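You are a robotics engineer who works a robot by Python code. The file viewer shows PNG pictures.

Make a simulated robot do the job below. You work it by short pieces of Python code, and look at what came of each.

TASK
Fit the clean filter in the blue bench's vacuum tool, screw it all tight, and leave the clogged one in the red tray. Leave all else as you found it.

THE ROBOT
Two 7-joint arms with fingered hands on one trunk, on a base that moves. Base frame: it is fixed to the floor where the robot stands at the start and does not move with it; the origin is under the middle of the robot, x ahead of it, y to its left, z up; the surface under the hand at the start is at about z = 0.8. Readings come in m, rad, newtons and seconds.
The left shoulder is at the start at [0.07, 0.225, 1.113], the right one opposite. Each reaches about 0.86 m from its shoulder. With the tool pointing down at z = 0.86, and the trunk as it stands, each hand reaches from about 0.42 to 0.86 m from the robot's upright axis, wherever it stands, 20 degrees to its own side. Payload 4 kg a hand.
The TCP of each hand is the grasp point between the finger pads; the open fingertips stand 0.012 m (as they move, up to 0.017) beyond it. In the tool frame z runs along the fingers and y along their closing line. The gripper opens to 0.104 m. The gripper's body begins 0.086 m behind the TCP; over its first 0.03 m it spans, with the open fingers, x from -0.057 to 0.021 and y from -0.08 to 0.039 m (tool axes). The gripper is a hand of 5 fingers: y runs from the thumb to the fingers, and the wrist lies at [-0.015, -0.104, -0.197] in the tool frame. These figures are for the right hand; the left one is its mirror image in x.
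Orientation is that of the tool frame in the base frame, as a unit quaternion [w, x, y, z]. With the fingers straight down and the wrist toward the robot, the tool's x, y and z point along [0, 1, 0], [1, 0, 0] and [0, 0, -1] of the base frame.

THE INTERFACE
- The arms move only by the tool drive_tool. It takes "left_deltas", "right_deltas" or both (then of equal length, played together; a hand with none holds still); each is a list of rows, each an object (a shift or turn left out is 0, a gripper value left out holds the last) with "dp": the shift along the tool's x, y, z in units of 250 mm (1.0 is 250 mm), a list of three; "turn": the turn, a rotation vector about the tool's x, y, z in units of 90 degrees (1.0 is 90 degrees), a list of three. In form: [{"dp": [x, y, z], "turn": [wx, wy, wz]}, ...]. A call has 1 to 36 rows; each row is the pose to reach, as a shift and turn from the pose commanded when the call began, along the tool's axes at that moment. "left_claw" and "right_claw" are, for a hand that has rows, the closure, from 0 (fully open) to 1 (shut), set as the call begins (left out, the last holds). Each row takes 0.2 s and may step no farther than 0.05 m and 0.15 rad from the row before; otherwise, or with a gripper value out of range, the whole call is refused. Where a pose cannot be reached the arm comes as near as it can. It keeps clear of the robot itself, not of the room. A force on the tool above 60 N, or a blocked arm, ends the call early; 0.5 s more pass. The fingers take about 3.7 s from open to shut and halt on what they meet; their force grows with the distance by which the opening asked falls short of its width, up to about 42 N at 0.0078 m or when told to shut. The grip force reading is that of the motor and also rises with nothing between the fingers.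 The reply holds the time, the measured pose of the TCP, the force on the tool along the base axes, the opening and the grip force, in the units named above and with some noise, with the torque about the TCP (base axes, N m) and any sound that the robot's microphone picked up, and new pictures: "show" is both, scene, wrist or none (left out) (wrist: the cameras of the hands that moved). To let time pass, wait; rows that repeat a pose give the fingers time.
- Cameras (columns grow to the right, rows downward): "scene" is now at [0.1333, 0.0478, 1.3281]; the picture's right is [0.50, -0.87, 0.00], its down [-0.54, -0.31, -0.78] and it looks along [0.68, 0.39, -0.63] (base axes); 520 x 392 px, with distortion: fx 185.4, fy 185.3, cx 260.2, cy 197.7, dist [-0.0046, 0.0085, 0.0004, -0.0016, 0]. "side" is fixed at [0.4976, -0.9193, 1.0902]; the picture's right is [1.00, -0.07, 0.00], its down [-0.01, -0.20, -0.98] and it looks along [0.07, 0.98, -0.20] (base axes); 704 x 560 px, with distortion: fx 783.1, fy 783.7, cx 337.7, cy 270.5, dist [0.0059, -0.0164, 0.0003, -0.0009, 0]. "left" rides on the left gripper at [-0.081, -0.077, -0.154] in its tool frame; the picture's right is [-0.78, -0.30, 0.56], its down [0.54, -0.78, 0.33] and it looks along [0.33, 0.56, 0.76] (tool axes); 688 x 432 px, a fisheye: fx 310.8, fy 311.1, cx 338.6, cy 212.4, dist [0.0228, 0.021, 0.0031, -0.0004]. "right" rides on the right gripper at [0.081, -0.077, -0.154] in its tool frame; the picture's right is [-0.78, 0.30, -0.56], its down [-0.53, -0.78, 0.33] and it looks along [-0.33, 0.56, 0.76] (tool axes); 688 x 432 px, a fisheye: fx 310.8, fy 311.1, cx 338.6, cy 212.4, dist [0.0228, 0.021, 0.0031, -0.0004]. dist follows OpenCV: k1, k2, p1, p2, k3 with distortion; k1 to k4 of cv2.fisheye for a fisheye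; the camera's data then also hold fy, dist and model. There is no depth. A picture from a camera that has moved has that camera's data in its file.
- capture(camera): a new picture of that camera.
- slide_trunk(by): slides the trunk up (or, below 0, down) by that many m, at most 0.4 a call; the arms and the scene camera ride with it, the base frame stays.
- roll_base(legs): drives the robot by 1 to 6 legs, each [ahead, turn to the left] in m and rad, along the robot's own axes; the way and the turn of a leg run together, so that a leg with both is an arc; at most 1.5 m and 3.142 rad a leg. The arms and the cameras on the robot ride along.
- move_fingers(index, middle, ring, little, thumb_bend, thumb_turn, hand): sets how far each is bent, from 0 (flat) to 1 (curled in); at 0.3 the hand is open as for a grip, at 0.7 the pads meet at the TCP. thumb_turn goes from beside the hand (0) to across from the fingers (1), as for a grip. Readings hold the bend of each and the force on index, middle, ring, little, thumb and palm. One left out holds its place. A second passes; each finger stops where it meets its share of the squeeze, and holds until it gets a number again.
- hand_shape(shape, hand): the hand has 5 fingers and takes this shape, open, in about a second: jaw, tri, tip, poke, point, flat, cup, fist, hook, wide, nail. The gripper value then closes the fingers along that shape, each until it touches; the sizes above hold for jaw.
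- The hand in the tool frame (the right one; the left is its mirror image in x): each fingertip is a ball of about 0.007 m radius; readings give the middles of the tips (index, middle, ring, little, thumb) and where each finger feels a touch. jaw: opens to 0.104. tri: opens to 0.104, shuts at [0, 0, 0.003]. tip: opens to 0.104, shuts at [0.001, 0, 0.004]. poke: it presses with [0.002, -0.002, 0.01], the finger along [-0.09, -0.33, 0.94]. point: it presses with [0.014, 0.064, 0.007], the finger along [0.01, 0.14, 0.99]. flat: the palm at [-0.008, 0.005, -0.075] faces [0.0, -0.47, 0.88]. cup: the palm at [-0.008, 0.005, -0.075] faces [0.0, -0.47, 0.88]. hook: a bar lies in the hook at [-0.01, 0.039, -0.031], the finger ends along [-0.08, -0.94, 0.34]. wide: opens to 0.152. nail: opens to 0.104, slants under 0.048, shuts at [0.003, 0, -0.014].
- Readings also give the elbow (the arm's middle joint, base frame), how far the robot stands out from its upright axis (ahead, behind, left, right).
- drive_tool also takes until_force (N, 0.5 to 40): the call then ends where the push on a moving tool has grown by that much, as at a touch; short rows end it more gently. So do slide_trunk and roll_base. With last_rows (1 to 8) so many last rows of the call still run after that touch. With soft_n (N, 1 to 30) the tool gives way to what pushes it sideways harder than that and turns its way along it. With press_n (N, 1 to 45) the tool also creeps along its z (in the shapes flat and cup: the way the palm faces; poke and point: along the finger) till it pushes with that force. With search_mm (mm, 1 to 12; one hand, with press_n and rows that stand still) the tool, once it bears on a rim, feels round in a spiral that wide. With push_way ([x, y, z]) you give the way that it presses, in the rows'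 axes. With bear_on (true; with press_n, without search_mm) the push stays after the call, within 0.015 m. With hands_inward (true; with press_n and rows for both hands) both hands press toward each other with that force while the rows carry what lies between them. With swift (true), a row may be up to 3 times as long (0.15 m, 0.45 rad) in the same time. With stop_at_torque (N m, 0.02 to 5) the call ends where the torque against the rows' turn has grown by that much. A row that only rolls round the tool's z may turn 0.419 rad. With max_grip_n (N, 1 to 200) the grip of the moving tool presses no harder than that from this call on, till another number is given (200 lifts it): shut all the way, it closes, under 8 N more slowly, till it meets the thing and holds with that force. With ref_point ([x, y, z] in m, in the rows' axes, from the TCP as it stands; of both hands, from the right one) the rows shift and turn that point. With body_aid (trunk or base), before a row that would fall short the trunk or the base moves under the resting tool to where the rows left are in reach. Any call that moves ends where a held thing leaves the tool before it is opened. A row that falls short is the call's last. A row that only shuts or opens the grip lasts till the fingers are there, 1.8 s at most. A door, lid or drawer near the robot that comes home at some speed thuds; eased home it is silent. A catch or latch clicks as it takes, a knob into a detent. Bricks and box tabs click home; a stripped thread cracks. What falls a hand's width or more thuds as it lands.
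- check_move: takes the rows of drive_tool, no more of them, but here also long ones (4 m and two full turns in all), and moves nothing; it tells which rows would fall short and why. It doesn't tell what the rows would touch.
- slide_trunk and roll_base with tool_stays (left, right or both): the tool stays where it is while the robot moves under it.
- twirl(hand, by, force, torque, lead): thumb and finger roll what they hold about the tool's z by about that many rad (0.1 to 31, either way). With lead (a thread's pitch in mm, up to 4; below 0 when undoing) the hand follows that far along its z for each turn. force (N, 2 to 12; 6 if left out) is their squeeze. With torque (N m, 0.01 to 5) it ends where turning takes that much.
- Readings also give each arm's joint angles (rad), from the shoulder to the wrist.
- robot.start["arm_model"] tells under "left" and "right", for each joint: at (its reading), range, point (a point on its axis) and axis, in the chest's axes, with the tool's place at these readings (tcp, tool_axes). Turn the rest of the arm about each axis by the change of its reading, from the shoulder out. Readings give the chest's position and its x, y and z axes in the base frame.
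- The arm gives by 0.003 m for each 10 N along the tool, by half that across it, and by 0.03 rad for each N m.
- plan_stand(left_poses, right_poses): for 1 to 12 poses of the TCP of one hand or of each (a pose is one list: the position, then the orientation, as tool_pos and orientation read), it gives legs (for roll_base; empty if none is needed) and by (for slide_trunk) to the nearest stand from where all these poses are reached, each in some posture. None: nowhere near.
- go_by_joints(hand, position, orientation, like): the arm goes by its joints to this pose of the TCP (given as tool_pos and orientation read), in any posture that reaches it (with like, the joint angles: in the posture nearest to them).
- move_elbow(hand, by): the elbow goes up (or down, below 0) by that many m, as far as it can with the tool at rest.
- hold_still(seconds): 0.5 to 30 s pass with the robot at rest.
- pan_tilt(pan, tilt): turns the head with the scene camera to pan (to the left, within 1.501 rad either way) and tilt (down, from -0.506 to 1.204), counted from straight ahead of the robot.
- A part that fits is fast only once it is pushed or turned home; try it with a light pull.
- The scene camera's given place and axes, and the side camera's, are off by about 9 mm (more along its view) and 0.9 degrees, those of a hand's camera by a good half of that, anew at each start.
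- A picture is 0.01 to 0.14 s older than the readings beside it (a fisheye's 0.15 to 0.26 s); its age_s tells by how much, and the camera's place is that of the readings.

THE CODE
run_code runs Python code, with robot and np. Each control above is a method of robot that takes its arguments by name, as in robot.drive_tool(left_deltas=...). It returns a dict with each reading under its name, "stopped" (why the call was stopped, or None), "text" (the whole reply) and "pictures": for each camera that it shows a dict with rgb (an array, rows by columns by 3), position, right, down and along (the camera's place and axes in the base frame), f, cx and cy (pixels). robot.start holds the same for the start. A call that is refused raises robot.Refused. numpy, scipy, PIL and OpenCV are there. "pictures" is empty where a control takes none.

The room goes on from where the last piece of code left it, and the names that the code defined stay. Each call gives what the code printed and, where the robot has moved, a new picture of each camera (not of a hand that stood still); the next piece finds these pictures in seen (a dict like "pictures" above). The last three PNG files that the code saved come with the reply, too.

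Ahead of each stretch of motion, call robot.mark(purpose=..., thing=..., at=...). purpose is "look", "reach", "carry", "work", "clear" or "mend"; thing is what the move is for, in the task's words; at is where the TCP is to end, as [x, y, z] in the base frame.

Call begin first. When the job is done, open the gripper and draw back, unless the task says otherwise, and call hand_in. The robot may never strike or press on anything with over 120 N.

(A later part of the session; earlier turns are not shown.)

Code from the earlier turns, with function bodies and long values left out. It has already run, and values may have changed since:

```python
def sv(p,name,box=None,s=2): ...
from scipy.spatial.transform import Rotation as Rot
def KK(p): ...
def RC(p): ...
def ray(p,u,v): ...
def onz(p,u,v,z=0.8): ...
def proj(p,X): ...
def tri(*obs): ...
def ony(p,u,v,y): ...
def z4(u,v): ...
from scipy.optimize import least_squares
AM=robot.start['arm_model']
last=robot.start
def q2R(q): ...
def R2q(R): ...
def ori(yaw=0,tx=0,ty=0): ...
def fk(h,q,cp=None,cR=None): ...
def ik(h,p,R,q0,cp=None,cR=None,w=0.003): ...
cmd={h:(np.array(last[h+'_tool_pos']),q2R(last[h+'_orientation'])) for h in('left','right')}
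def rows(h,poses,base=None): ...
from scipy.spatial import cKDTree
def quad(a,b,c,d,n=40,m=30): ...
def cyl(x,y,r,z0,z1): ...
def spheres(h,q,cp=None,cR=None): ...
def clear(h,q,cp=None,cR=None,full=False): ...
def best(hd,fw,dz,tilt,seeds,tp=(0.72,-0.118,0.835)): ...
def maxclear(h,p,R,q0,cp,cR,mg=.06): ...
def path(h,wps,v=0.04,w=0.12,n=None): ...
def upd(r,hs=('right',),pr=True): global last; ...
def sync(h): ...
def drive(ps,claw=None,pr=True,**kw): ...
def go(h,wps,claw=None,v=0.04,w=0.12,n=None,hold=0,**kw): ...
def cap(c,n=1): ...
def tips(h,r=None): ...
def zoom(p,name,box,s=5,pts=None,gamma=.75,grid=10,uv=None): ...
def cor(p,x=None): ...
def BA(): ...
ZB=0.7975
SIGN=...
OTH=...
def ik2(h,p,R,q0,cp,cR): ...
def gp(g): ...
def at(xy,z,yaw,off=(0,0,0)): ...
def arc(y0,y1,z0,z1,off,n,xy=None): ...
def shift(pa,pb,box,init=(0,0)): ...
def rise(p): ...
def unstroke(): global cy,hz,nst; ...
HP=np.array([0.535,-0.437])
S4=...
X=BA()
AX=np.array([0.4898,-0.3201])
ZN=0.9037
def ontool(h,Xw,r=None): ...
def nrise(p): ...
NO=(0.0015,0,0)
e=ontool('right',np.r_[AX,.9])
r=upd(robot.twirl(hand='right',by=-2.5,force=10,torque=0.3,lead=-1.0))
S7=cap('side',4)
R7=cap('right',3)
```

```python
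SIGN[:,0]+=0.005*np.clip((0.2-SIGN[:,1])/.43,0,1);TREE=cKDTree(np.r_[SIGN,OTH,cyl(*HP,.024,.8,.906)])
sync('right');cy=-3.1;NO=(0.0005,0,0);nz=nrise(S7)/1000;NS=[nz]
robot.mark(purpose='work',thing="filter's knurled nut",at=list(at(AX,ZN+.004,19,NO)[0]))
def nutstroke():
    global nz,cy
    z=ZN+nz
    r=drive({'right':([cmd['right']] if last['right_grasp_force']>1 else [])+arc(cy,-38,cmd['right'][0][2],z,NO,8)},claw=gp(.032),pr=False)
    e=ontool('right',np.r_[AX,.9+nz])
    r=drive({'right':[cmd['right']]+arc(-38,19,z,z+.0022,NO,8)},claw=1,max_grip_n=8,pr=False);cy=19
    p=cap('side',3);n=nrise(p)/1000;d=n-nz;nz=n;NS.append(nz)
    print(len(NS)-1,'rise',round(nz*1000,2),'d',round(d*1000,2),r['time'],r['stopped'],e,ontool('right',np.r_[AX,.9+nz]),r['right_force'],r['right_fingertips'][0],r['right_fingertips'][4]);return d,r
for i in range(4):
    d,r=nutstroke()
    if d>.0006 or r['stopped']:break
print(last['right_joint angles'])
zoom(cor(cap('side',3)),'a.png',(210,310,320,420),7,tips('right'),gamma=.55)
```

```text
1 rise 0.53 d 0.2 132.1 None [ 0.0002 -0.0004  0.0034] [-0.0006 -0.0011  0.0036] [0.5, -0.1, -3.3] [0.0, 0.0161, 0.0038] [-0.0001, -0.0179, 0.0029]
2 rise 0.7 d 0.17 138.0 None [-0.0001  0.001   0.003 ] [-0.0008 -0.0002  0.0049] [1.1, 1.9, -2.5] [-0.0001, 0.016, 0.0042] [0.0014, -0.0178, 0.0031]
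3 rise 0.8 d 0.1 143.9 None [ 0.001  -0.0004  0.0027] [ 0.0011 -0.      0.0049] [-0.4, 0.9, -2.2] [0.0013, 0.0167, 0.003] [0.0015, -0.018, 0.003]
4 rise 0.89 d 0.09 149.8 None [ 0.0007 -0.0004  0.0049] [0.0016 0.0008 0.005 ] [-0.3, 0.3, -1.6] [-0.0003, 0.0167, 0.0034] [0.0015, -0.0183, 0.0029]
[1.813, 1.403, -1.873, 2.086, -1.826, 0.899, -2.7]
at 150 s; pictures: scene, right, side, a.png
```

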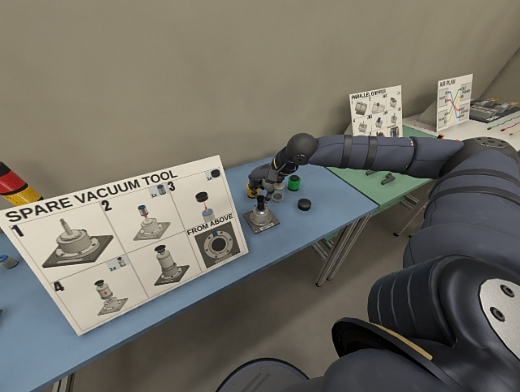

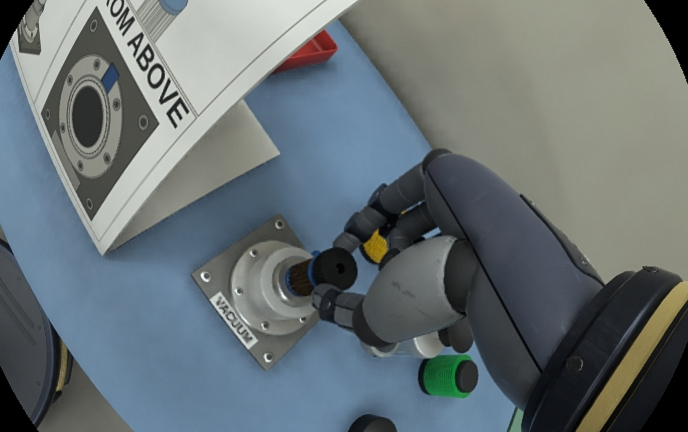

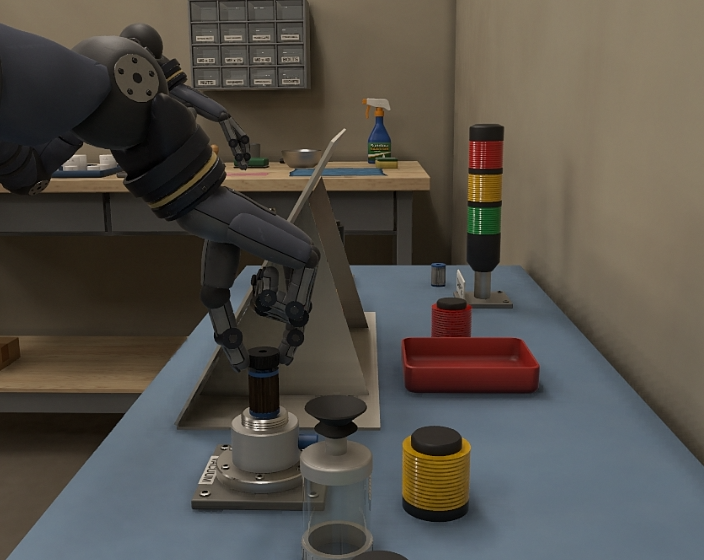

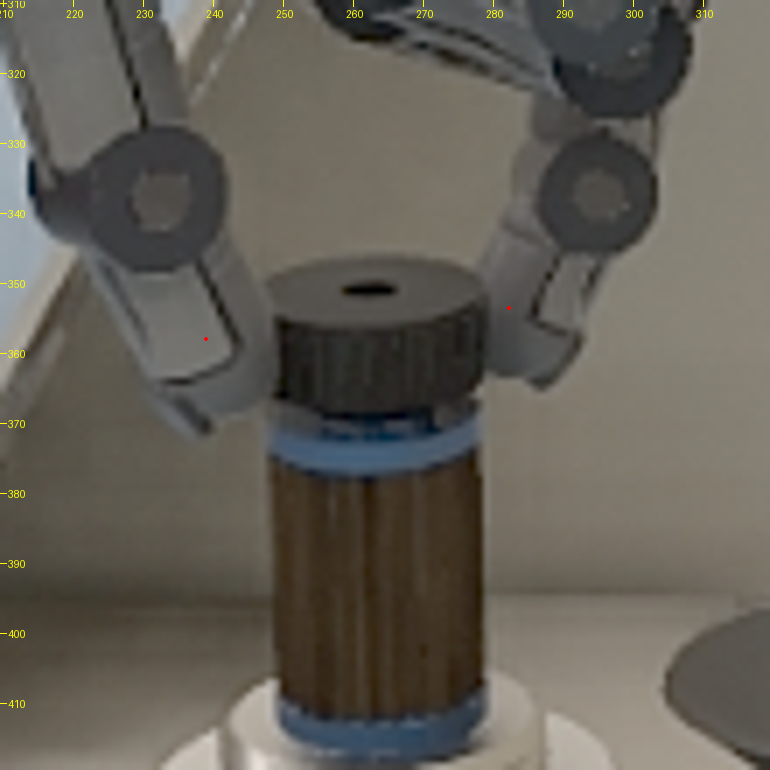

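```python
NB=(253,344,273,358)
for i in range(10):
    d,r=nutstroke()
    if d>.0005 or r['stopped']:break
print(last['right_joint angles'])
zoom(cor(cap('side',3)),'a.png',(210,310,320,420),7,tips('right'),gamma=.55)
```

```text
5 rise 1.05 d 0.16 155.5 None [0.0004 0.0005 0.0049] [ 0.002  -0.0005  0.0061] [0.0, -1.5, -0.8] [0.0004, 0.0165, 0.0047] [0.0018, -0.0179, 0.0024]
6 rise 1.2 d 0.15 161.2 None [ 0.002  -0.0006  0.0038] [ 0.0017 -0.0006  0.0044] [1.9, 0.6, -2.8] [0.0001, 0.0168, 0.004] [0.0009, -0.0178, 0.0032]
7 rise 1.37 d 0.17 167.3 None [ 0.0015 -0.0016  0.0054] [0.0011 0.0006 0.0053] [0.1, -0.8, -1.0] [-0.0006, 0.0163, 0.0039] [0.0, -0.0181, 0.002]
8 rise 1.58 d 0.21 173.1 None [ 0.0008 -0.0003  0.0057] [0.0006 0.0002 0.005 ] [-0.8, 0.0, -1.5] [-0.0003, 0.0171, 0.0042] [0.0008, -0.0173, 0.0035]
9 rise 1.6 d 0.02 179.2 None [0.0006 0.0002 0.005 ] [0.0006 0.     0.0052] [1.6, 2.8, -3.6] [-0.0001, 0.0168, 0.0034] [0.0009, -0.0179, 0.0037]
10 rise 1.75 d 0.14 184.9 None [0.0014 0.     0.0045] [ 0.0015 -0.      0.0045] [1.4, -0.1, -2.1] [-0.0003, 0.0164, 0.0045] [0.001, -0.0192, 0.0015]
11 rise 1.9 d 0.16 190.6 None [0.001  0.0006 0.0057] [ 0.0005 -0.0005  0.0056] [0.1, -0.1, -0.2] [-0.0002, 0.0157, 0.0048] [0.0008, -0.0182, 0.0035]
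12 rise 2.08 d 0.17 196.4 None [ 0.0003 -0.      0.0041] [ 0.0011 -0.0004  0.005 ] [0.5, 2.4, -2.4] [-0.0003, 0.0158, 0.0038] [0.0012, -0.0178, 0.0034]
13 rise 2.25 d 0.17 202.3 None [0.0012 0.0007 0.0053] [0.0008 0.0001 0.0051] [-1.5, 0.5, -1.0] [0.0005, 0.0169, 0.0025] [0.0003, -0.018, 0.0036]
14 rise 2.4 d 0.15 208.3 None [ 0.0009 -0.001   0.0043] [ 0.0013 -0.0007  0.0043] [2.0, -1.0, -2.2] [0.0001, 0.0163, 0.0034] [-0.0002, -0.0189, 0.0026]
[1.871, 1.401, -1.929, 2.086, -1.82, 0.894, -2.7]
at 208 s; pictures: scene, side, a.png
```

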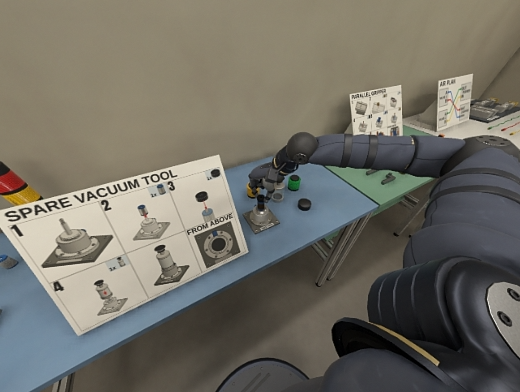

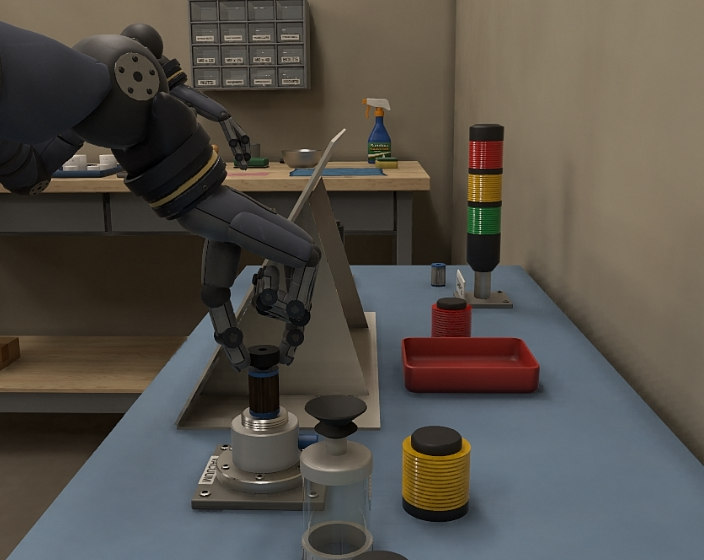

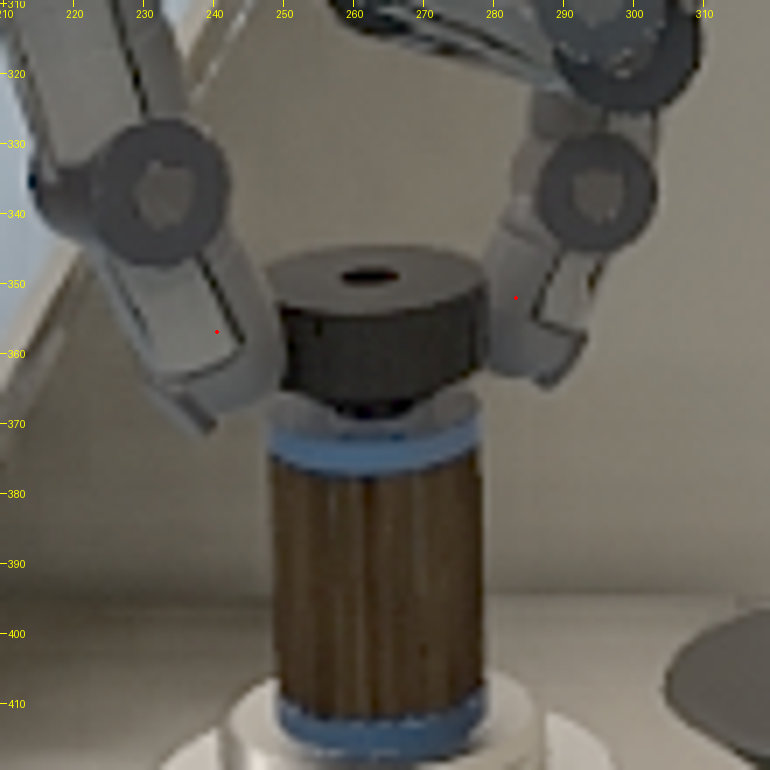

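```python
for i in range(12):
    d,r=nutstroke()
    if d>.0005 or r['stopped']:break
print(last['right_joint angles'])
zoom(cor(cap('side',3)),'a.png',(210,310,320,420),7,tips('right'),gamma=.55)
```

```text
15 rise 2.48 d 0.08 214.2 None [ 0.     -0.0001  0.0041] [ 0.0017 -0.0003  0.0049] [1.2, 0.1, -0.4] [0.0, 0.0174, 0.0039] [0.001, -0.0181, 0.0031]
16 rise 2.65 d 0.17 220.0 None [-0.0006 -0.0009  0.0048] [ 0.0007 -0.0002  0.0053] [2.4, -0.3, -2.4] [0.001, 0.0175, 0.004] [-0.0003, -0.0181, 0.0033]
17 rise 2.81 d 0.16 225.9 None [ 0.0007 -0.0008  0.0048] [0.0017 0.001  0.0053] [0.7, 2.6, -3.4] [0.0, 0.0175, 0.004] [0.0012, -0.0174, 0.0039]
18 rise 4.69 d 1.88 231.8 None [ 0.0006 -0.0023  0.0041] [ 0.0029 -0.0005  0.0032] [1.0, 1.0, -0.3] [0.0003, 0.0149, 0.0043] [0.0001, -0.0192, 0.0028]
[1.857, 1.405, -1.913, 2.089, -1.826, 0.895, -2.693]
at 232 s; pictures: scene, side, a.png
```

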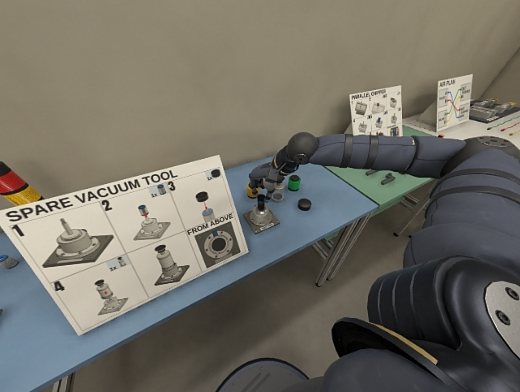

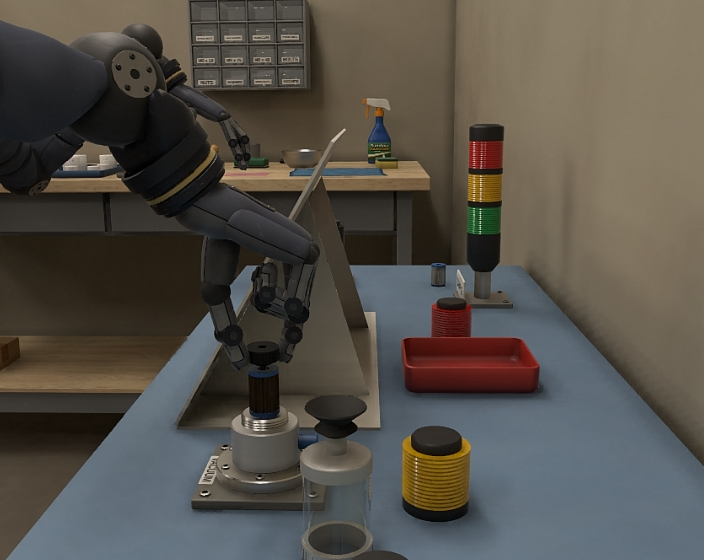

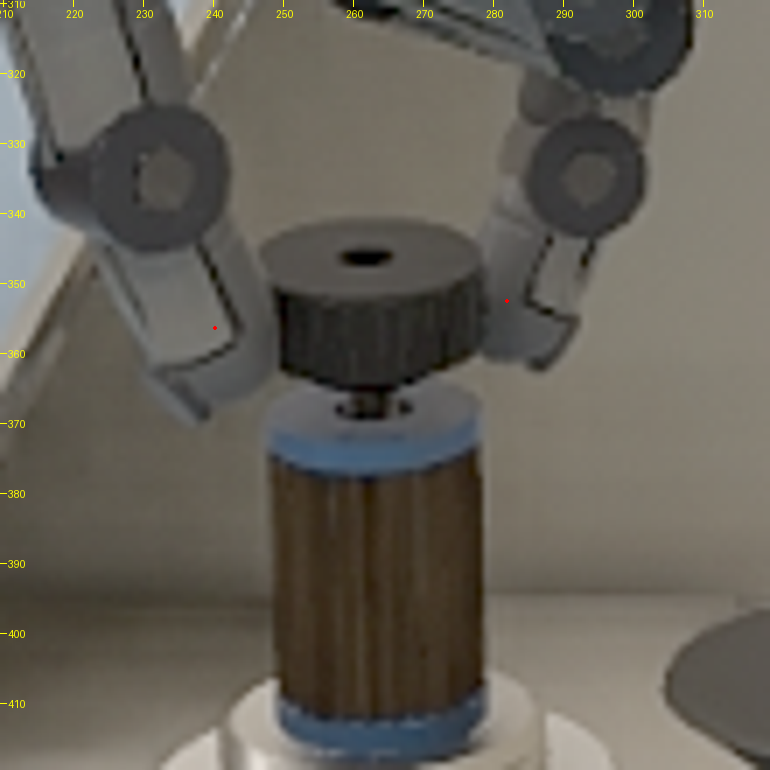

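```python
NP=np.array([0.425,-0.415])
robot.mark(purpose='carry',thing="filter's knurled nut",at=list(at(NP,.808,0,NO)[0]))
wp=[at(AX,.922,19,NO),at(AX+[-.003,-.004],.935,17,NO),at((AX+NP)/2,.925,8,NO),at(NP,.87,0,NO),at(NP,.818,0,NO)]
print(robot.check_move(right_deltas=rows('right',path('right',wp,v=.018)))['text'])
r=go('right',wp,v=.018)
S8,R8=cap('side',4),cap('right',3)
zoom(cor(S8),'a.png',(100,460,230,560),7,tips('right'),gamma=.55);zoom(cor(R8),'b.png',(270,200,400,350),6,tips('right'),gamma=.55)
```

```text
every row is in reach
right fingertips at the last pose, as now bent (base frame): [[0.441, -0.416, 0.815], [0.423, -0.425, 0.878], [0.42, -0.441, 0.884], [0.42, -0.453, 0.89], [0.406, -0.416, 0.816]]
t 235.5 stopped: None
  right [0.4249, -0.4153, 0.8185] [ 0.   0.  -0.2] F [0.3, -0.7, 0.3] T [0.01, 0.0, -0.02] gap 0.0168 gf 7.7 [8.2, 0.0, 0.1, 0.0, 8.2, 0.1]
   right_touch : [[0.0014, 0.0125, 0.0043], None, None, None, [-0.0007, -0.0128, 0.0025]]
   right joints allow a turn about the tool's z of : [5.76, -0.175]
at 235 s; pictures: scene, right, side, a.png, b.png
```

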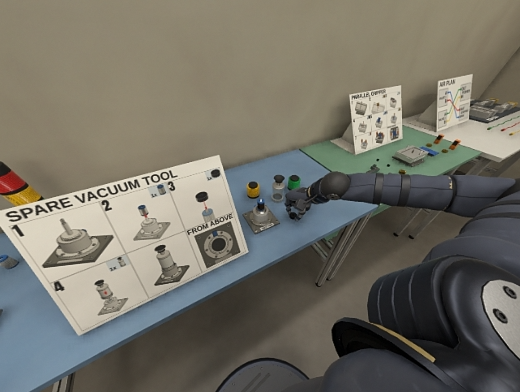

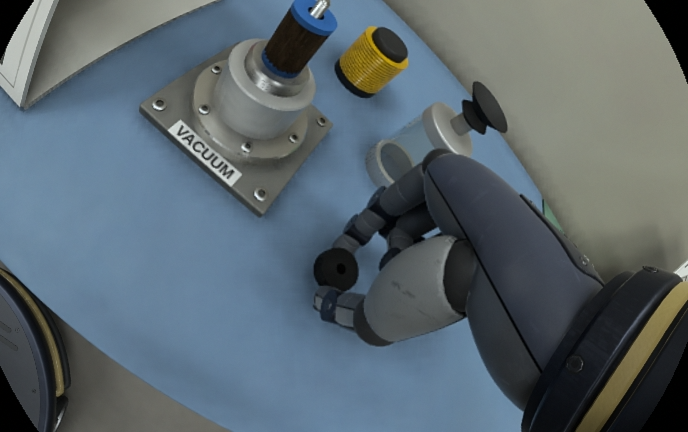

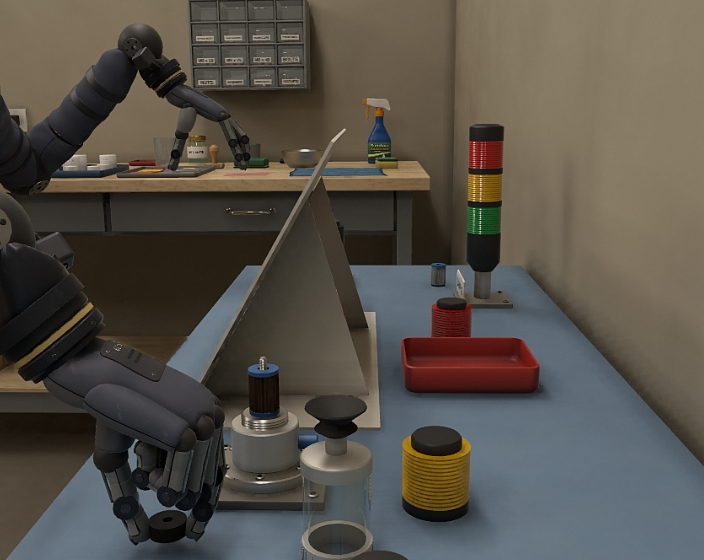

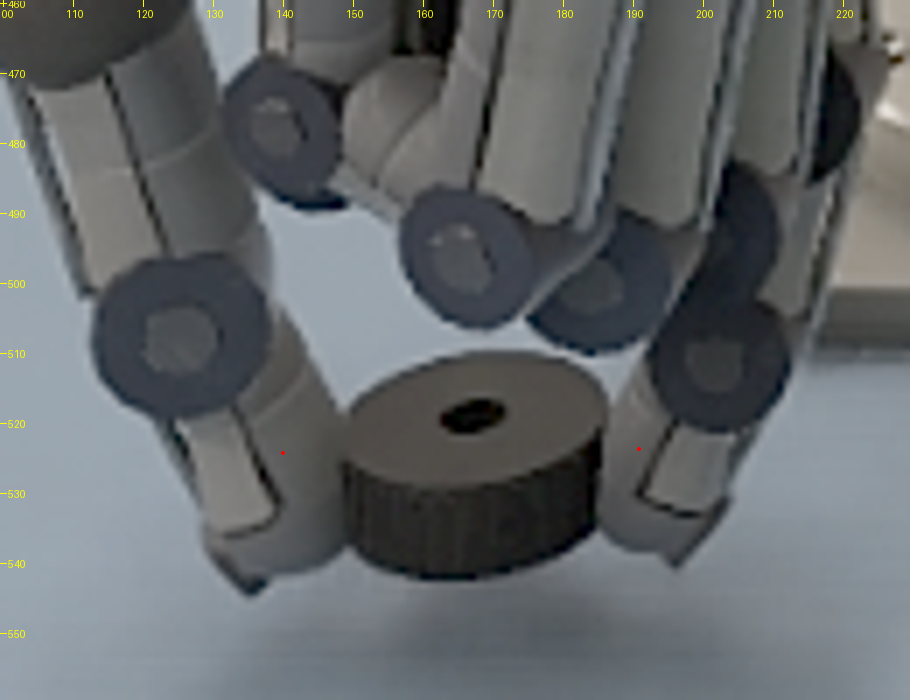

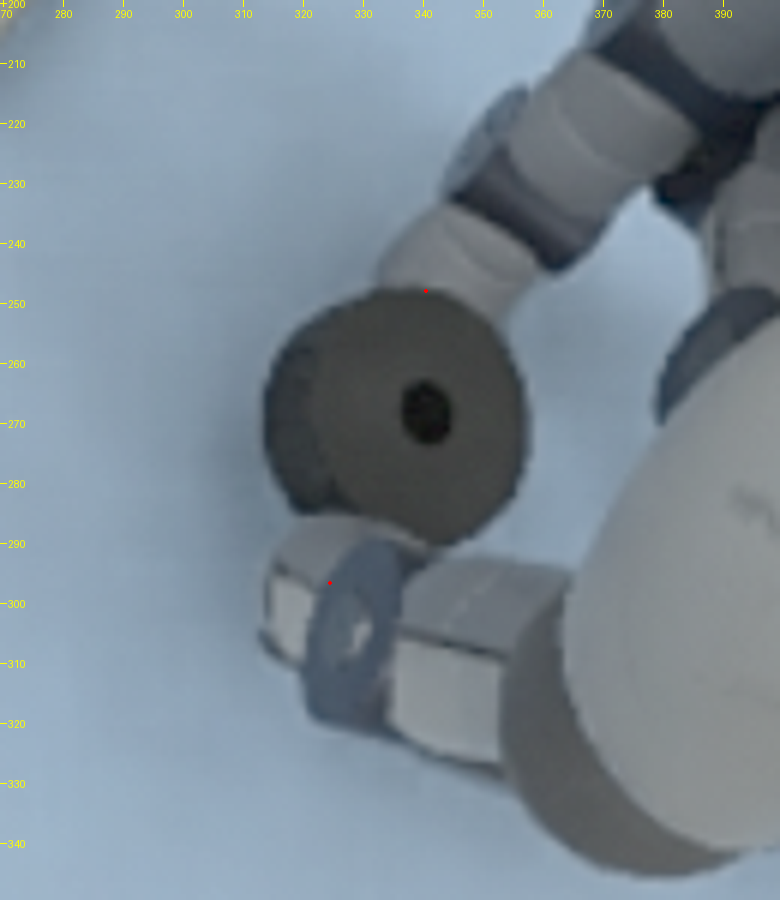

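```python
def touchdown(h,pose,n,f,**kw):
    # keeps the tracked command on the line after a stop
    off=np.array(last[h+'_tool_pos'])-cmd[h][0]
    r=go(h,[pose],n=n,until_force=f,**kw)
    if r['stopped']: cmd[h]=(np.r_[pose[0][:2],r[h+'_tool_pos'][2]-off[2]],pose[1])
    return r
r=touchdown('right',at(NP,.804,0,NO),10,1.5)
if r['stopped']:
    robot.mark(purpose='clear',thing="filter's knurled nut",at=list(cmd['right'][0]))
    r=drive({'right':[cmd['right']]},claw=gp(.038))
S9,R9=cap('side',4),cap('right',3)
zoom(cor(S9),'a.png',(100,460,230,560),7,tips('right'),gamma=.55);zoom(cor(S9),'b.png',(390,280,560,400),6);zoom(cor(S9),'c.png',(235,345,295,435),10)
Sc=cor(S9);a=onz(Sc,409,392.3,ZB);b=onz(Sc,534,392.3,ZB);print(a,b,ony(Sc,470,367,(a[1]+b[1])/2))
```

```text
t 237.3 stopped: stopped in row 7 (right hand): the force on the tool changed by as much as was asked; the commanded pose now lies on the row's line, as far along as the tool got
  right [0.4257, -0.4162, 0.8116] [ 0.   0.  -0.2] F [-0.4, 0.2, 0.2] T [-0.01, 0.01, 0.03] gap 0.0205 gf 8.0 [8.7, 0.0, 0.1, 0.0, 8.2, 0.0]
   right_touch : [[0.0011, 0.0109, 0.004], None, None, None, [-0.0012, -0.0141, 0.0034]]
   right joints allow a turn about the tool's z of : [5.76, -0.175]
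   stopped in row 7 (right hand) : the force on the tool changed by as much as was asked; the commanded pose now lies on the row's line, as far along as the tool got
t 238.8 stopped: None
  right [0.4259, -0.4163, 0.8115] [ 0.   0.  -0.2] F [-0.3, 0.0, 0.2] T [-0.04, -0.03, 0.03] gap 0.04 gf 0.0 [0.3, 0.0, 0.0, 0.0, 0.1, 0.0]
   left_mean force : [-0.11, -0.03, 0.01]
   right_mean force : [-0.09, 0.07, 0.6]
   right_touch : [[0.0034, 0.0289, 0.0117], None, None, None, None]
   right joints allow a turn about the tool's z of : [5.76, -0.175]
[ 0.6394 -0.1355  0.7975] [ 0.7706 -0.1489  0.7975] [ 0.7027 -0.1422  0.8256]
at 239 s; pictures: scene, right, side, a.png, b.png, c.png
```

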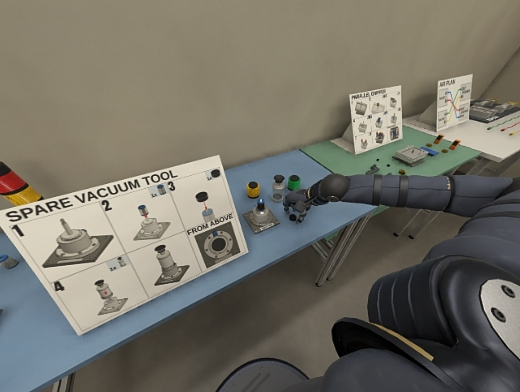

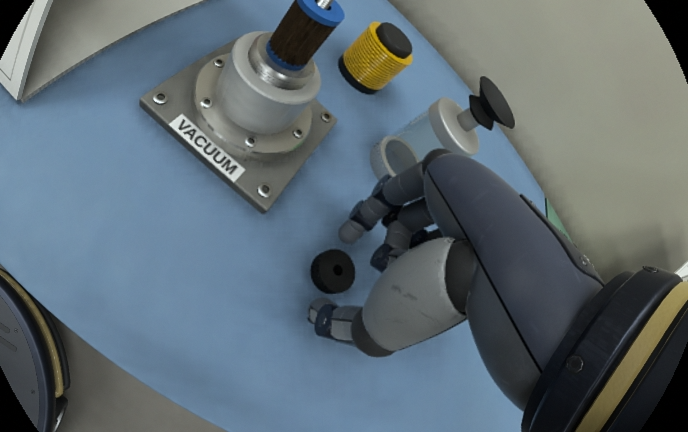

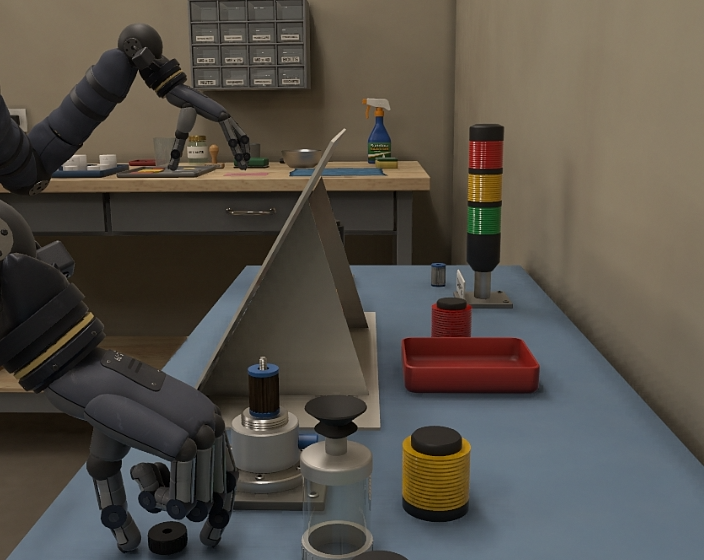

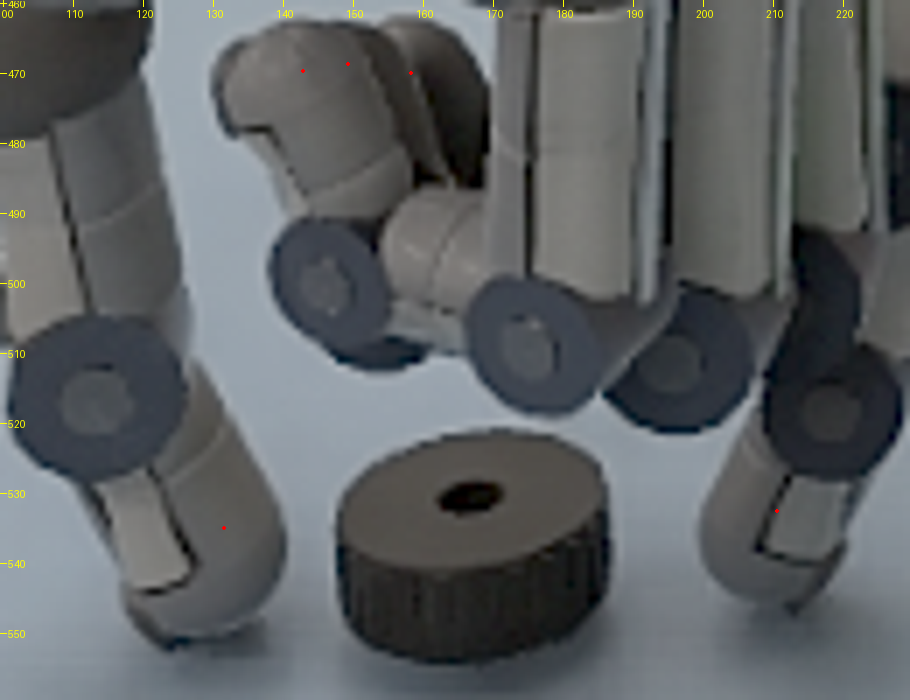

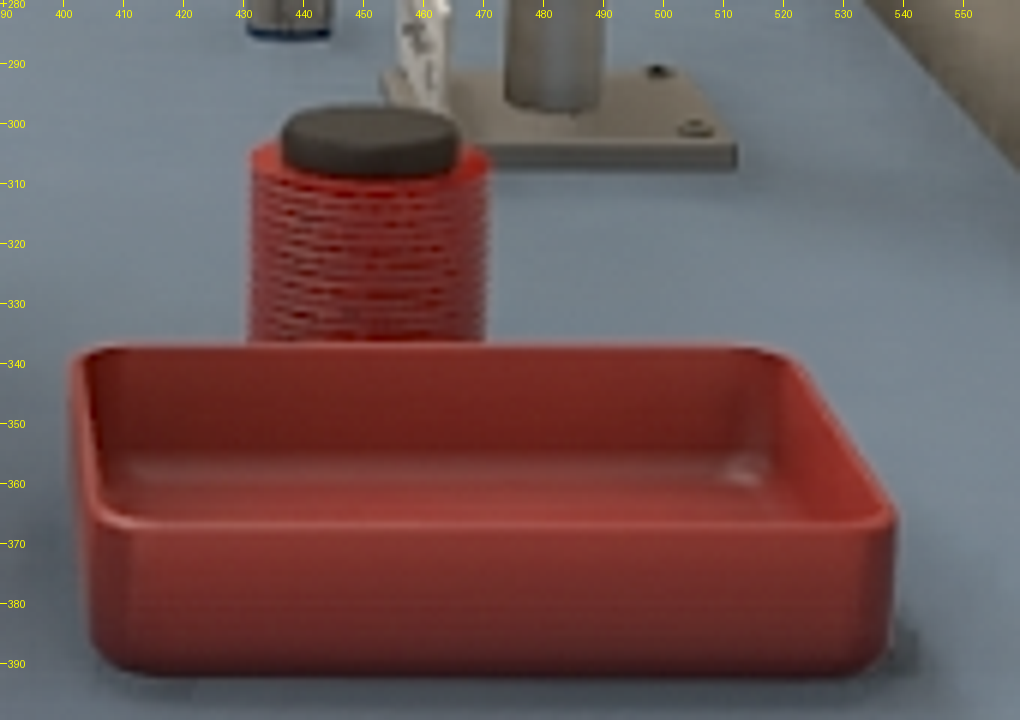

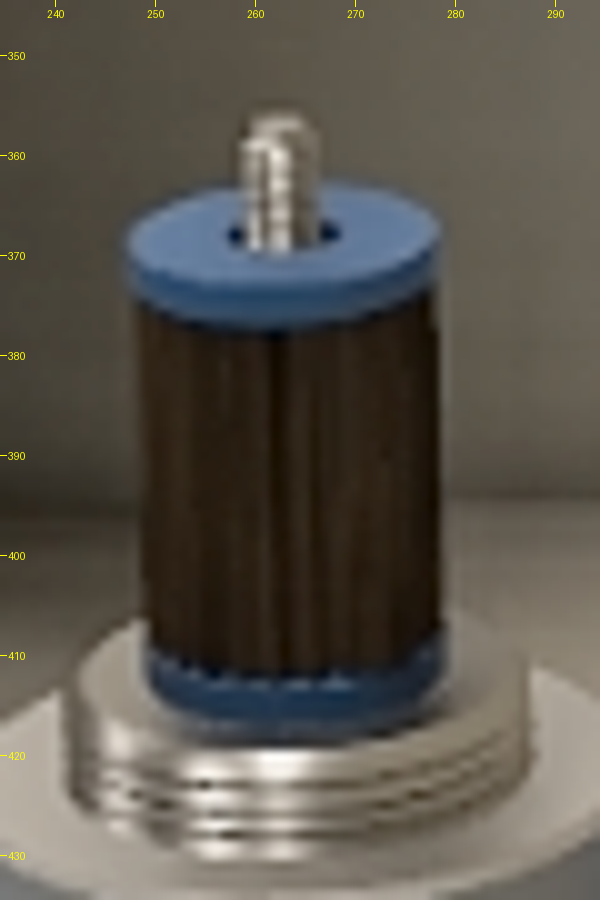

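```python
NUT=tri((cor(S9),166.6,530.3),(cor(R9),337.3,270.3));print('nut',NUT)
print('tray',[onz(Sc,u,v,.8256) for u,v in[(404,367),(540,367),(401,337),(521,337)]],'red lamp',onz(Sc,451,300.5,.853))
def swivel(h,p,R,q0,cp,cR):
    rg=np.array(AM[h]['range']);Rm=R.as_matrix();out=[];q=q0
    for j3 in np.arange(-1.0,-2.5,-.28):
        def f(q):
            a,b,_=fk(h,q,cp,cR);return np.r_[a-p,0.2*Rot.from_matrix(b@Rm.T).as_rotvec(),.01*(q[2]-j3)]
        s=least_squares(f,q,max_nfev=60);q=s.x;d=clear(h,q,cp,cR,True)[:-1]
        out.append(f"{fk(h,q,cp,cR)[2][3][2]:.2f}:{d.min():.3f}[{d.argmin()}] j7 {q[6]:.2f}")
    return out
TP=np.array([0.722,-0.107,0.838])
for bx,by,hd,dz in((.16,0,0,0),(.19,0,0,0),(.16,0,0,-.1)):
    cR=Rot.from_euler('z',hd,degrees=True).as_matrix();cp=np.array([bx,by,1.1125+dz])
    for yaw,ty in((25,0),(35,0),(25,15),(30,15),(20,25),(28,25)):
        R=ori(yaw,0,ty);print(bx,by,hd,dz,yaw,ty,R.apply([0,0,1]).round(2),swivel('right',TP,R,np.array([1.22,.81,-1.36,1.76,-1.87,.89,-2.9]),cp,cR))
```

```text
nut (array([ 0.4232, -0.4164,  0.8108]), [0.0003, 0.0003])
tray [array([ 0.6339, -0.1351,  0.8256]), array([ 0.7754, -0.1498,  0.8256]), array([ 0.6485, -0.0255,  0.8256]), array([ 0.7897, -0.0406,  0.8256])] red lamp [0.7223 0.0366 0.853 ]
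0.16 0 0 0 25 0 [ 0.  0. -1.] ['0.96:0.011[7] j7 -2.57', '1.01:0.009[7] j7 -2.43', '1.06:0.005[7] j7 -2.31', '1.11:0.002[7] j7 -2.18', '1.17:0.003[7] j7 -2.04', '1.22:0.008[8] j7 -1.83']
0.16 0 0 0 35 0 [ 0.  0. -1.] ['0.97:0.021[7] j7 -2.78', '1.02:0.020[7] j7 -2.67', '1.06:0.016[7] j7 -2.56', '1.11:0.014[7] j7 -2.46', '1.16:0.014[7] j7 -2.34', '1.22:0.017[8] j7 -2.17']
0.16 0 0 0 25 15 [-0.11  0.23 -0.97] ['0.97:0.027[3] j7 -2.61', '1.02:0.037[8] j7 -2.52', '1.06:0.034[8] j7 -2.44', '1.11:0.032[8] j7 -2.37', '1.15:0.030[8] j7 -2.28', '1.20:0.028[8] j7 -2.17']
0.16 0 0 0 30 15 [-0.13  0.22 -0.97] ['0.97:0.027[3] j7 -2.74', '1.02:0.044[8] j7 -2.67', '1.06:0.042[8] j7 -2.61', '1.11:0.040[8] j7 -2.56', '1.15:0.038[8] j7 -2.53', '1.20:0.036[8] j7 -2.55']
0.16 0 0 0 20 25 [-0.14  0.4  -0.91] ['0.97:0.025[3] j7 -2.54', '1.02:0.052[8] j7 -2.47', '1.06:0.050[8] j7 -2.41', '1.10:0.047[8] j7 -2.35', '1.14:0.043[8] j7 -2.31', '1.19:0.039[8] j7 -2.29']
0.16 0 0 0 28 25 [-0.2   0.37 -0.91] ['0.97:0.024[3] j7 -2.77', '1.02:0.058[3] j7 -2.74', '1.06:0.063[8] j7 -2.72', '1.10:0.060[8] j7 -2.74', '1.14:0.058[8] j7 -2.82', '1.19:0.053[7] j7 -3.15']
0.19 0 0 0 25 0 [ 0.  0. -1.] ['0.96:0.008[2] j7 -2.50', '1.01:0.016[7] j7 -2.36', '1.06:0.012[7] j7 -2.24', '1.11:0.010[7] j7 -2.11', '1.16:0.011[7] j7 -1.95', '1.22:0.014[8] j7 -1.73']
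0.19 0 0 0 35 0 [ 0.  0. -1.] ['0.96:0.014[2] j7 -2.71', '1.01:0.024[8] j7 -2.59', '1.06:0.022[8] j7 -2.48', '1.11:0.020[8] j7 -2.37', '1.16:0.021[8] j7 -2.23', '1.22:0.023[8] j7 -2.02']
0.19 0 0 0 25 15 [-0.11  0.23 -0.97] ['0.97:0.021[3] j7 -2.53', '1.02:0.041[8] j7 -2.43', '1.06:0.039[8] j7 -2.35', '1.11:0.037[8] j7 -2.26', '1.15:0.035[8] j7 -2.14', '1.20:0.033[8] j7 -1.95']
0.19 0 0 0 30 15 [-0.13  0.22 -0.97] ['0.97:0.023[3] j7 -2.66', '1.02:0.048[8] j7 -2.58', '1.06:0.046[8] j7 -2.51', '1.11:0.045[8] j7 -2.45', '1.15:0.043[8] j7 -2.37', '1.20:0.042[8] j7 -2.27']
0.19 0 0 0 20 25 [-0.14  0.4  -0.91] ['0.97:0.021[3] j7 -2.46', '1.02:0.056[8] j7 -2.38', '1.06:0.054[8] j7 -2.31', '1.10:0.051[8] j7 -2.23', '1.14:0.048[8] j7 -2.13', '1.19:0.045[8] j7 -1.93']
0.19 0 0 0 28 25 [-0.2   0.37 -0.91] ['0.97:0.021[3] j7 -2.69', '1.02:0.058[4] j7 -2.65', '1.06:0.067[8] j7 -2.62', '1.10:0.065[8] j7 -2.61', '1.14:0.063[8] j7 -2.63', '1.19:0.060[8] j7 -2.81']
0.16 0 0 -0.1 25 0 [ 0.  0. -1.] ['0.92:-0.021[2] j7 -2.53', '0.97:0.017[2] j7 -2.43', '1.02:0.011[7] j7 -2.35', '1.08:0.002[7] j7 -2.28', '1.13:-0.006[7] j7 -2.21', '1.19:-0.006[7] j7 -2.14']
0.16 0 0 -0.1 35 0 [ 0.  0. -1.] ['0.92:-0.019[2] j7 -2.73', '0.98:0.021[2] j7 -2.66', '1.02:0.021[8] j7 -2.60', '1.07:0.014[7] j7 -2.55', '1.12:0.007[7] j7 -2.52', '1.18:0.003[7] j7 -2.51']
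0.16 0 0 -0.1 25 15 [-0.11  0.23 -0.97] ['0.92:-0.011[3] j7 -2.54', '0.97:0.025[2] j7 -2.49', '1.02:0.039[8] j7 -2.45', '1.06:0.033[8] j7 -2.43', '1.11:0.028[8] j7 -2.44', '1.16:0.021[7] j7 -2.51']
0.16 0 0 -0.1 30 15 [-0.13  0.22 -0.97] ['0.93:-0.011[3] j7 -2.67', '0.97:0.025[2] j7 -2.63', '1.02:0.046[8] j7 -2.61', '1.06:0.041[8] j7 -2.61', '1.11:0.036[8] j7 -2.64', '1.16:0.028[7] j7 -2.78']
0.16 0 0 -0.1 20 25 [-0.14  0.4  -0.91] ['0.92:-0.017[3] j7 -2.46', '0.97:0.020[3] j7 -2.42', '1.01:0.055[8] j7 -2.40', '1.05:0.050[8] j7 -2.40', '1.10:0.044[8] j7 -2.43', '1.15:0.036[8] j7 -2.57']
0.16 0 0 -0.1 28 25 [-0.2   0.37 -0.91] ['0.92:-0.017[3] j7 -2.67', '0.97:0.020[3] j7 -2.66', '1.01:0.056[3] j7 -2.67', '1.05:0.063[8] j7 -2.71', '1.10:0.058[8] j7 -2.81', '1.14:0.049[7] j7 -3.06']
at 239 s; pictures: none, as the robot has not moved
```

```python
PO=np.array([0.0005,0,0.0035])
def pin(xy,z,yaw,ty=0,off=PO):
    R=ori(yaw,0,ty);return (np.r_[xy,z]-R.apply(off),R)
wp=[at(NP,.86,0,NO),pin(NP*.6+AX*.4,.918,3,12),pin(AX,.918,6,25),pin(AX,.882,6,25)]
print(robot.check_move(right_deltas=rows('right',path('right',wp,v=.02,w=.08)))['text'])
robot.mark(purpose='reach',thing='clogged filter',at=list(wp[-1][0]))
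r=go('right',wp,v=.02,w=.08)
print(ontool('right',np.r_[AX,.882]),r['right_joint angles'])
zoom(cor(cap('side',3)),'a.png',(210,310,320,420),7,tips('right'),gamma=.55);zoom(cor(cap('right',3)),'b.png',(270,200,400,350),6,np.r_[tips('right'),[X['stud']]],gamma=.55)
```

```text
every row is in reach
right fingertips at the last pose, as now bent (base frame): [[0.516, -0.318, 0.883], [0.489, -0.352, 0.926], [0.488, -0.37, 0.926], [0.488, -0.382, 0.927], [0.463, -0.324, 0.883]]
t 242.4 stopped: None
  right [0.4887, -0.3217, 0.8869] [25.1  0.3  5.7] F [-0.1, 0.7, -0.2] T [-0.01, 0.03, -0.02] gap 0.0391 gf 0.0 [0.0, 0.0, 0.1, 0.1, 0.0, 0.0]
   right joints allow a turn about the tool's z of : [5.934, 0.0]
[-0.0007  0.0013  0.0051] [1.766, 1.487, -1.955, 1.969, -1.477, 0.642, -2.697]
at 242 s; pictures: scene, right, side, a.png, b.png
```

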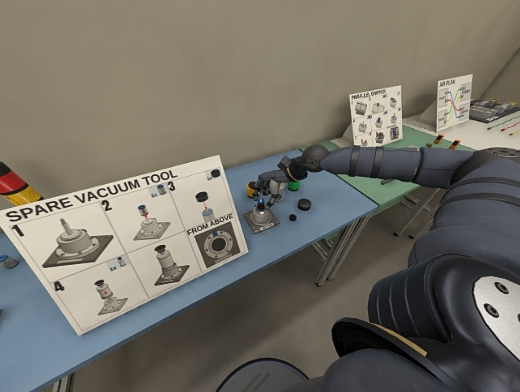

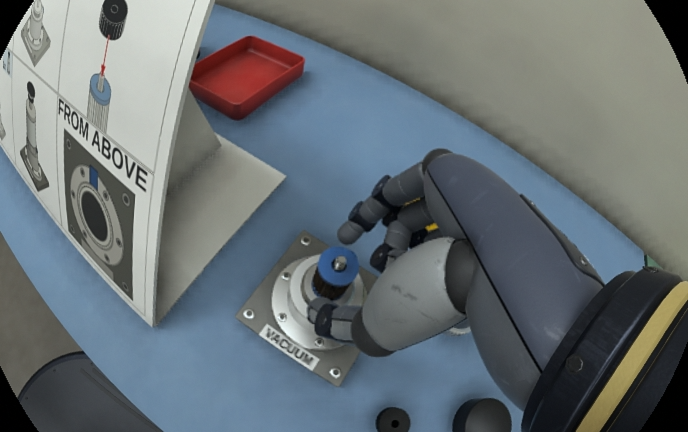

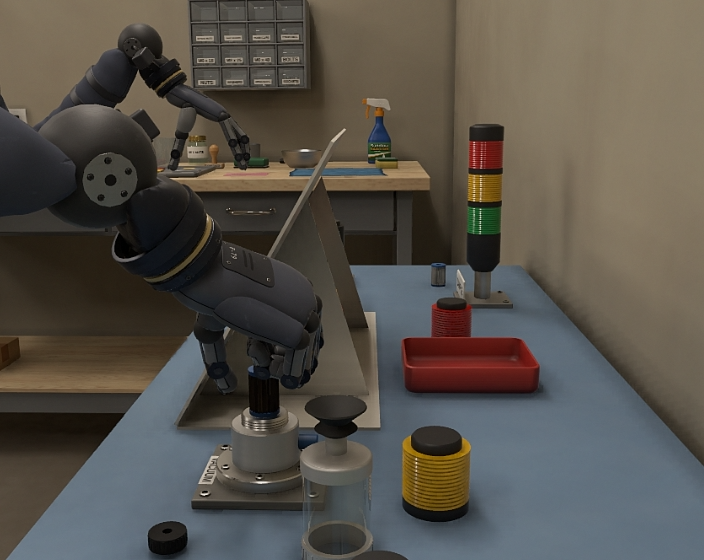

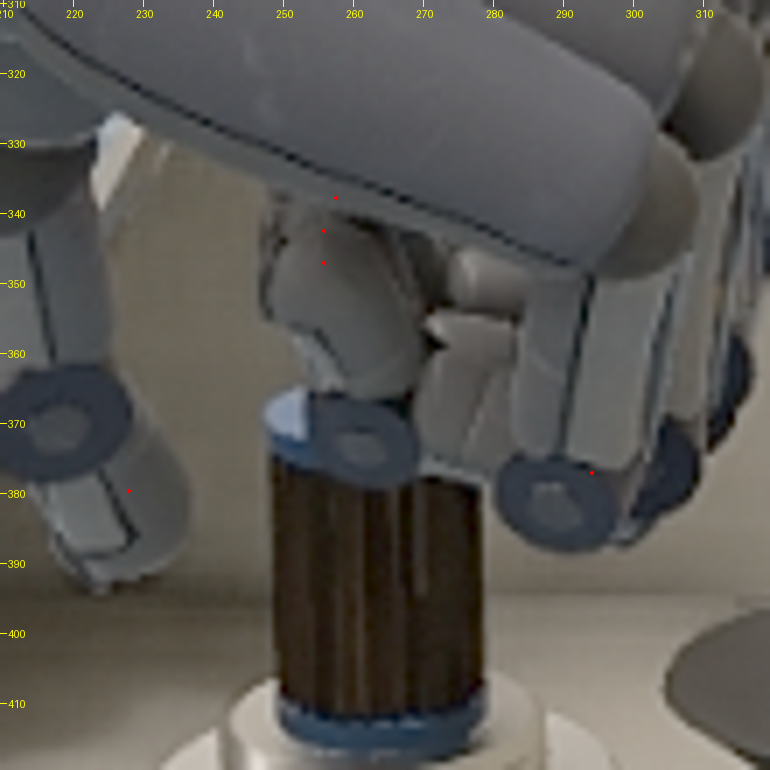

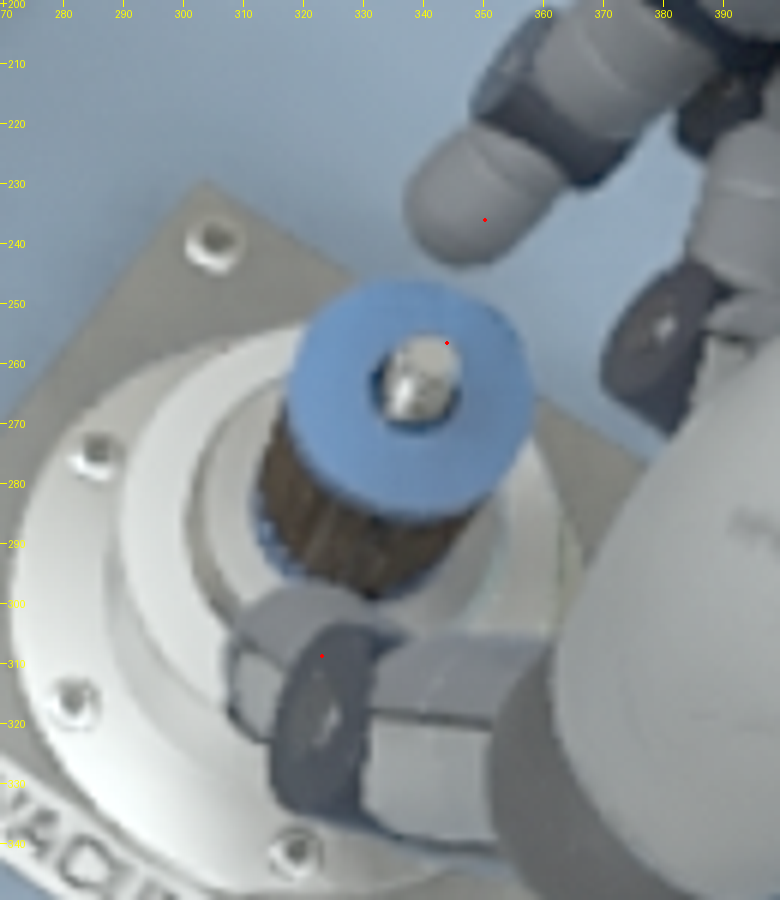

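```python
R10=cap('right',3);print('tray',[onz(cor(R10),u,v,.827) for u,v in[(232,104),(306,57),(252,35)]])
r=drive({'right':[cmd['right']]},claw=1,max_grip_n=8);print(r['right_fingertips'])
robot.mark(purpose='carry',thing='clogged filter',at=list(pin(TP[:2],.831,26,25)[0]))
r=go('right',[pin(AX,.94,6,25),pin(AX+[0,-.003],.97,6,25)],v=.012)
zoom(cor(cap('side',3)),'a.png',(190,220,340,440),4,tips('right'),gamma=.55)
```

```text
tray [array([ 0.6346, -0.1343,  0.827 ]), array([ 0.7781, -0.1546,  0.827 ]), array([ 0.7897, -0.053 ,  0.827 ])]
t 244.1 stopped: None
  right [0.4896, -0.3205, 0.8871] [25.1  0.3  5.7] F [0.8, 0.0, 0.9] T [0.02, -0.01, -0.01] gap 0.0191 gf 7.7 [7.7, 0.0, 0.0, 0.0, 6.1, 0.0]
   left_mean force : [-0.1, 0.02, -0.1]
   right_mean force : [0.75, 0.1, -0.04]
   right_touch : [[0.0012, 0.0112, 0.0035], None, None, None, [0.0, -0.0124, 0.0029]]
   right joints allow a turn about the tool's z of : [5.934, 0.0]
[[0.0007, 0.0154, 0.0036], [-0.0082, -0.0037, -0.0526], [-0.0237, -0.0072, -0.0601], [-0.0359, -0.0082, -0.0657], [0.0, -0.0175, 0.0031]]
t 246.7 stopped: None
  right [0.4891, -0.3259, 0.9734] [25.1  0.3  5.7] F [0.1, -0.1, -0.6] T [0.01, -0.02, -0.01] gap 0.0191 gf 7.9 [6.9, 0.1, 0.0, 0.1, 6.9, 0.0]
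   right_touch : [[0.0005, 0.0115, 0.0038], None, None, None, [0.0008, -0.0123, 0.0026]]
   right joints allow a turn about the tool's z of : [5.934, -0.175]
at 247 s; pictures: scene, right, side, a.png
```

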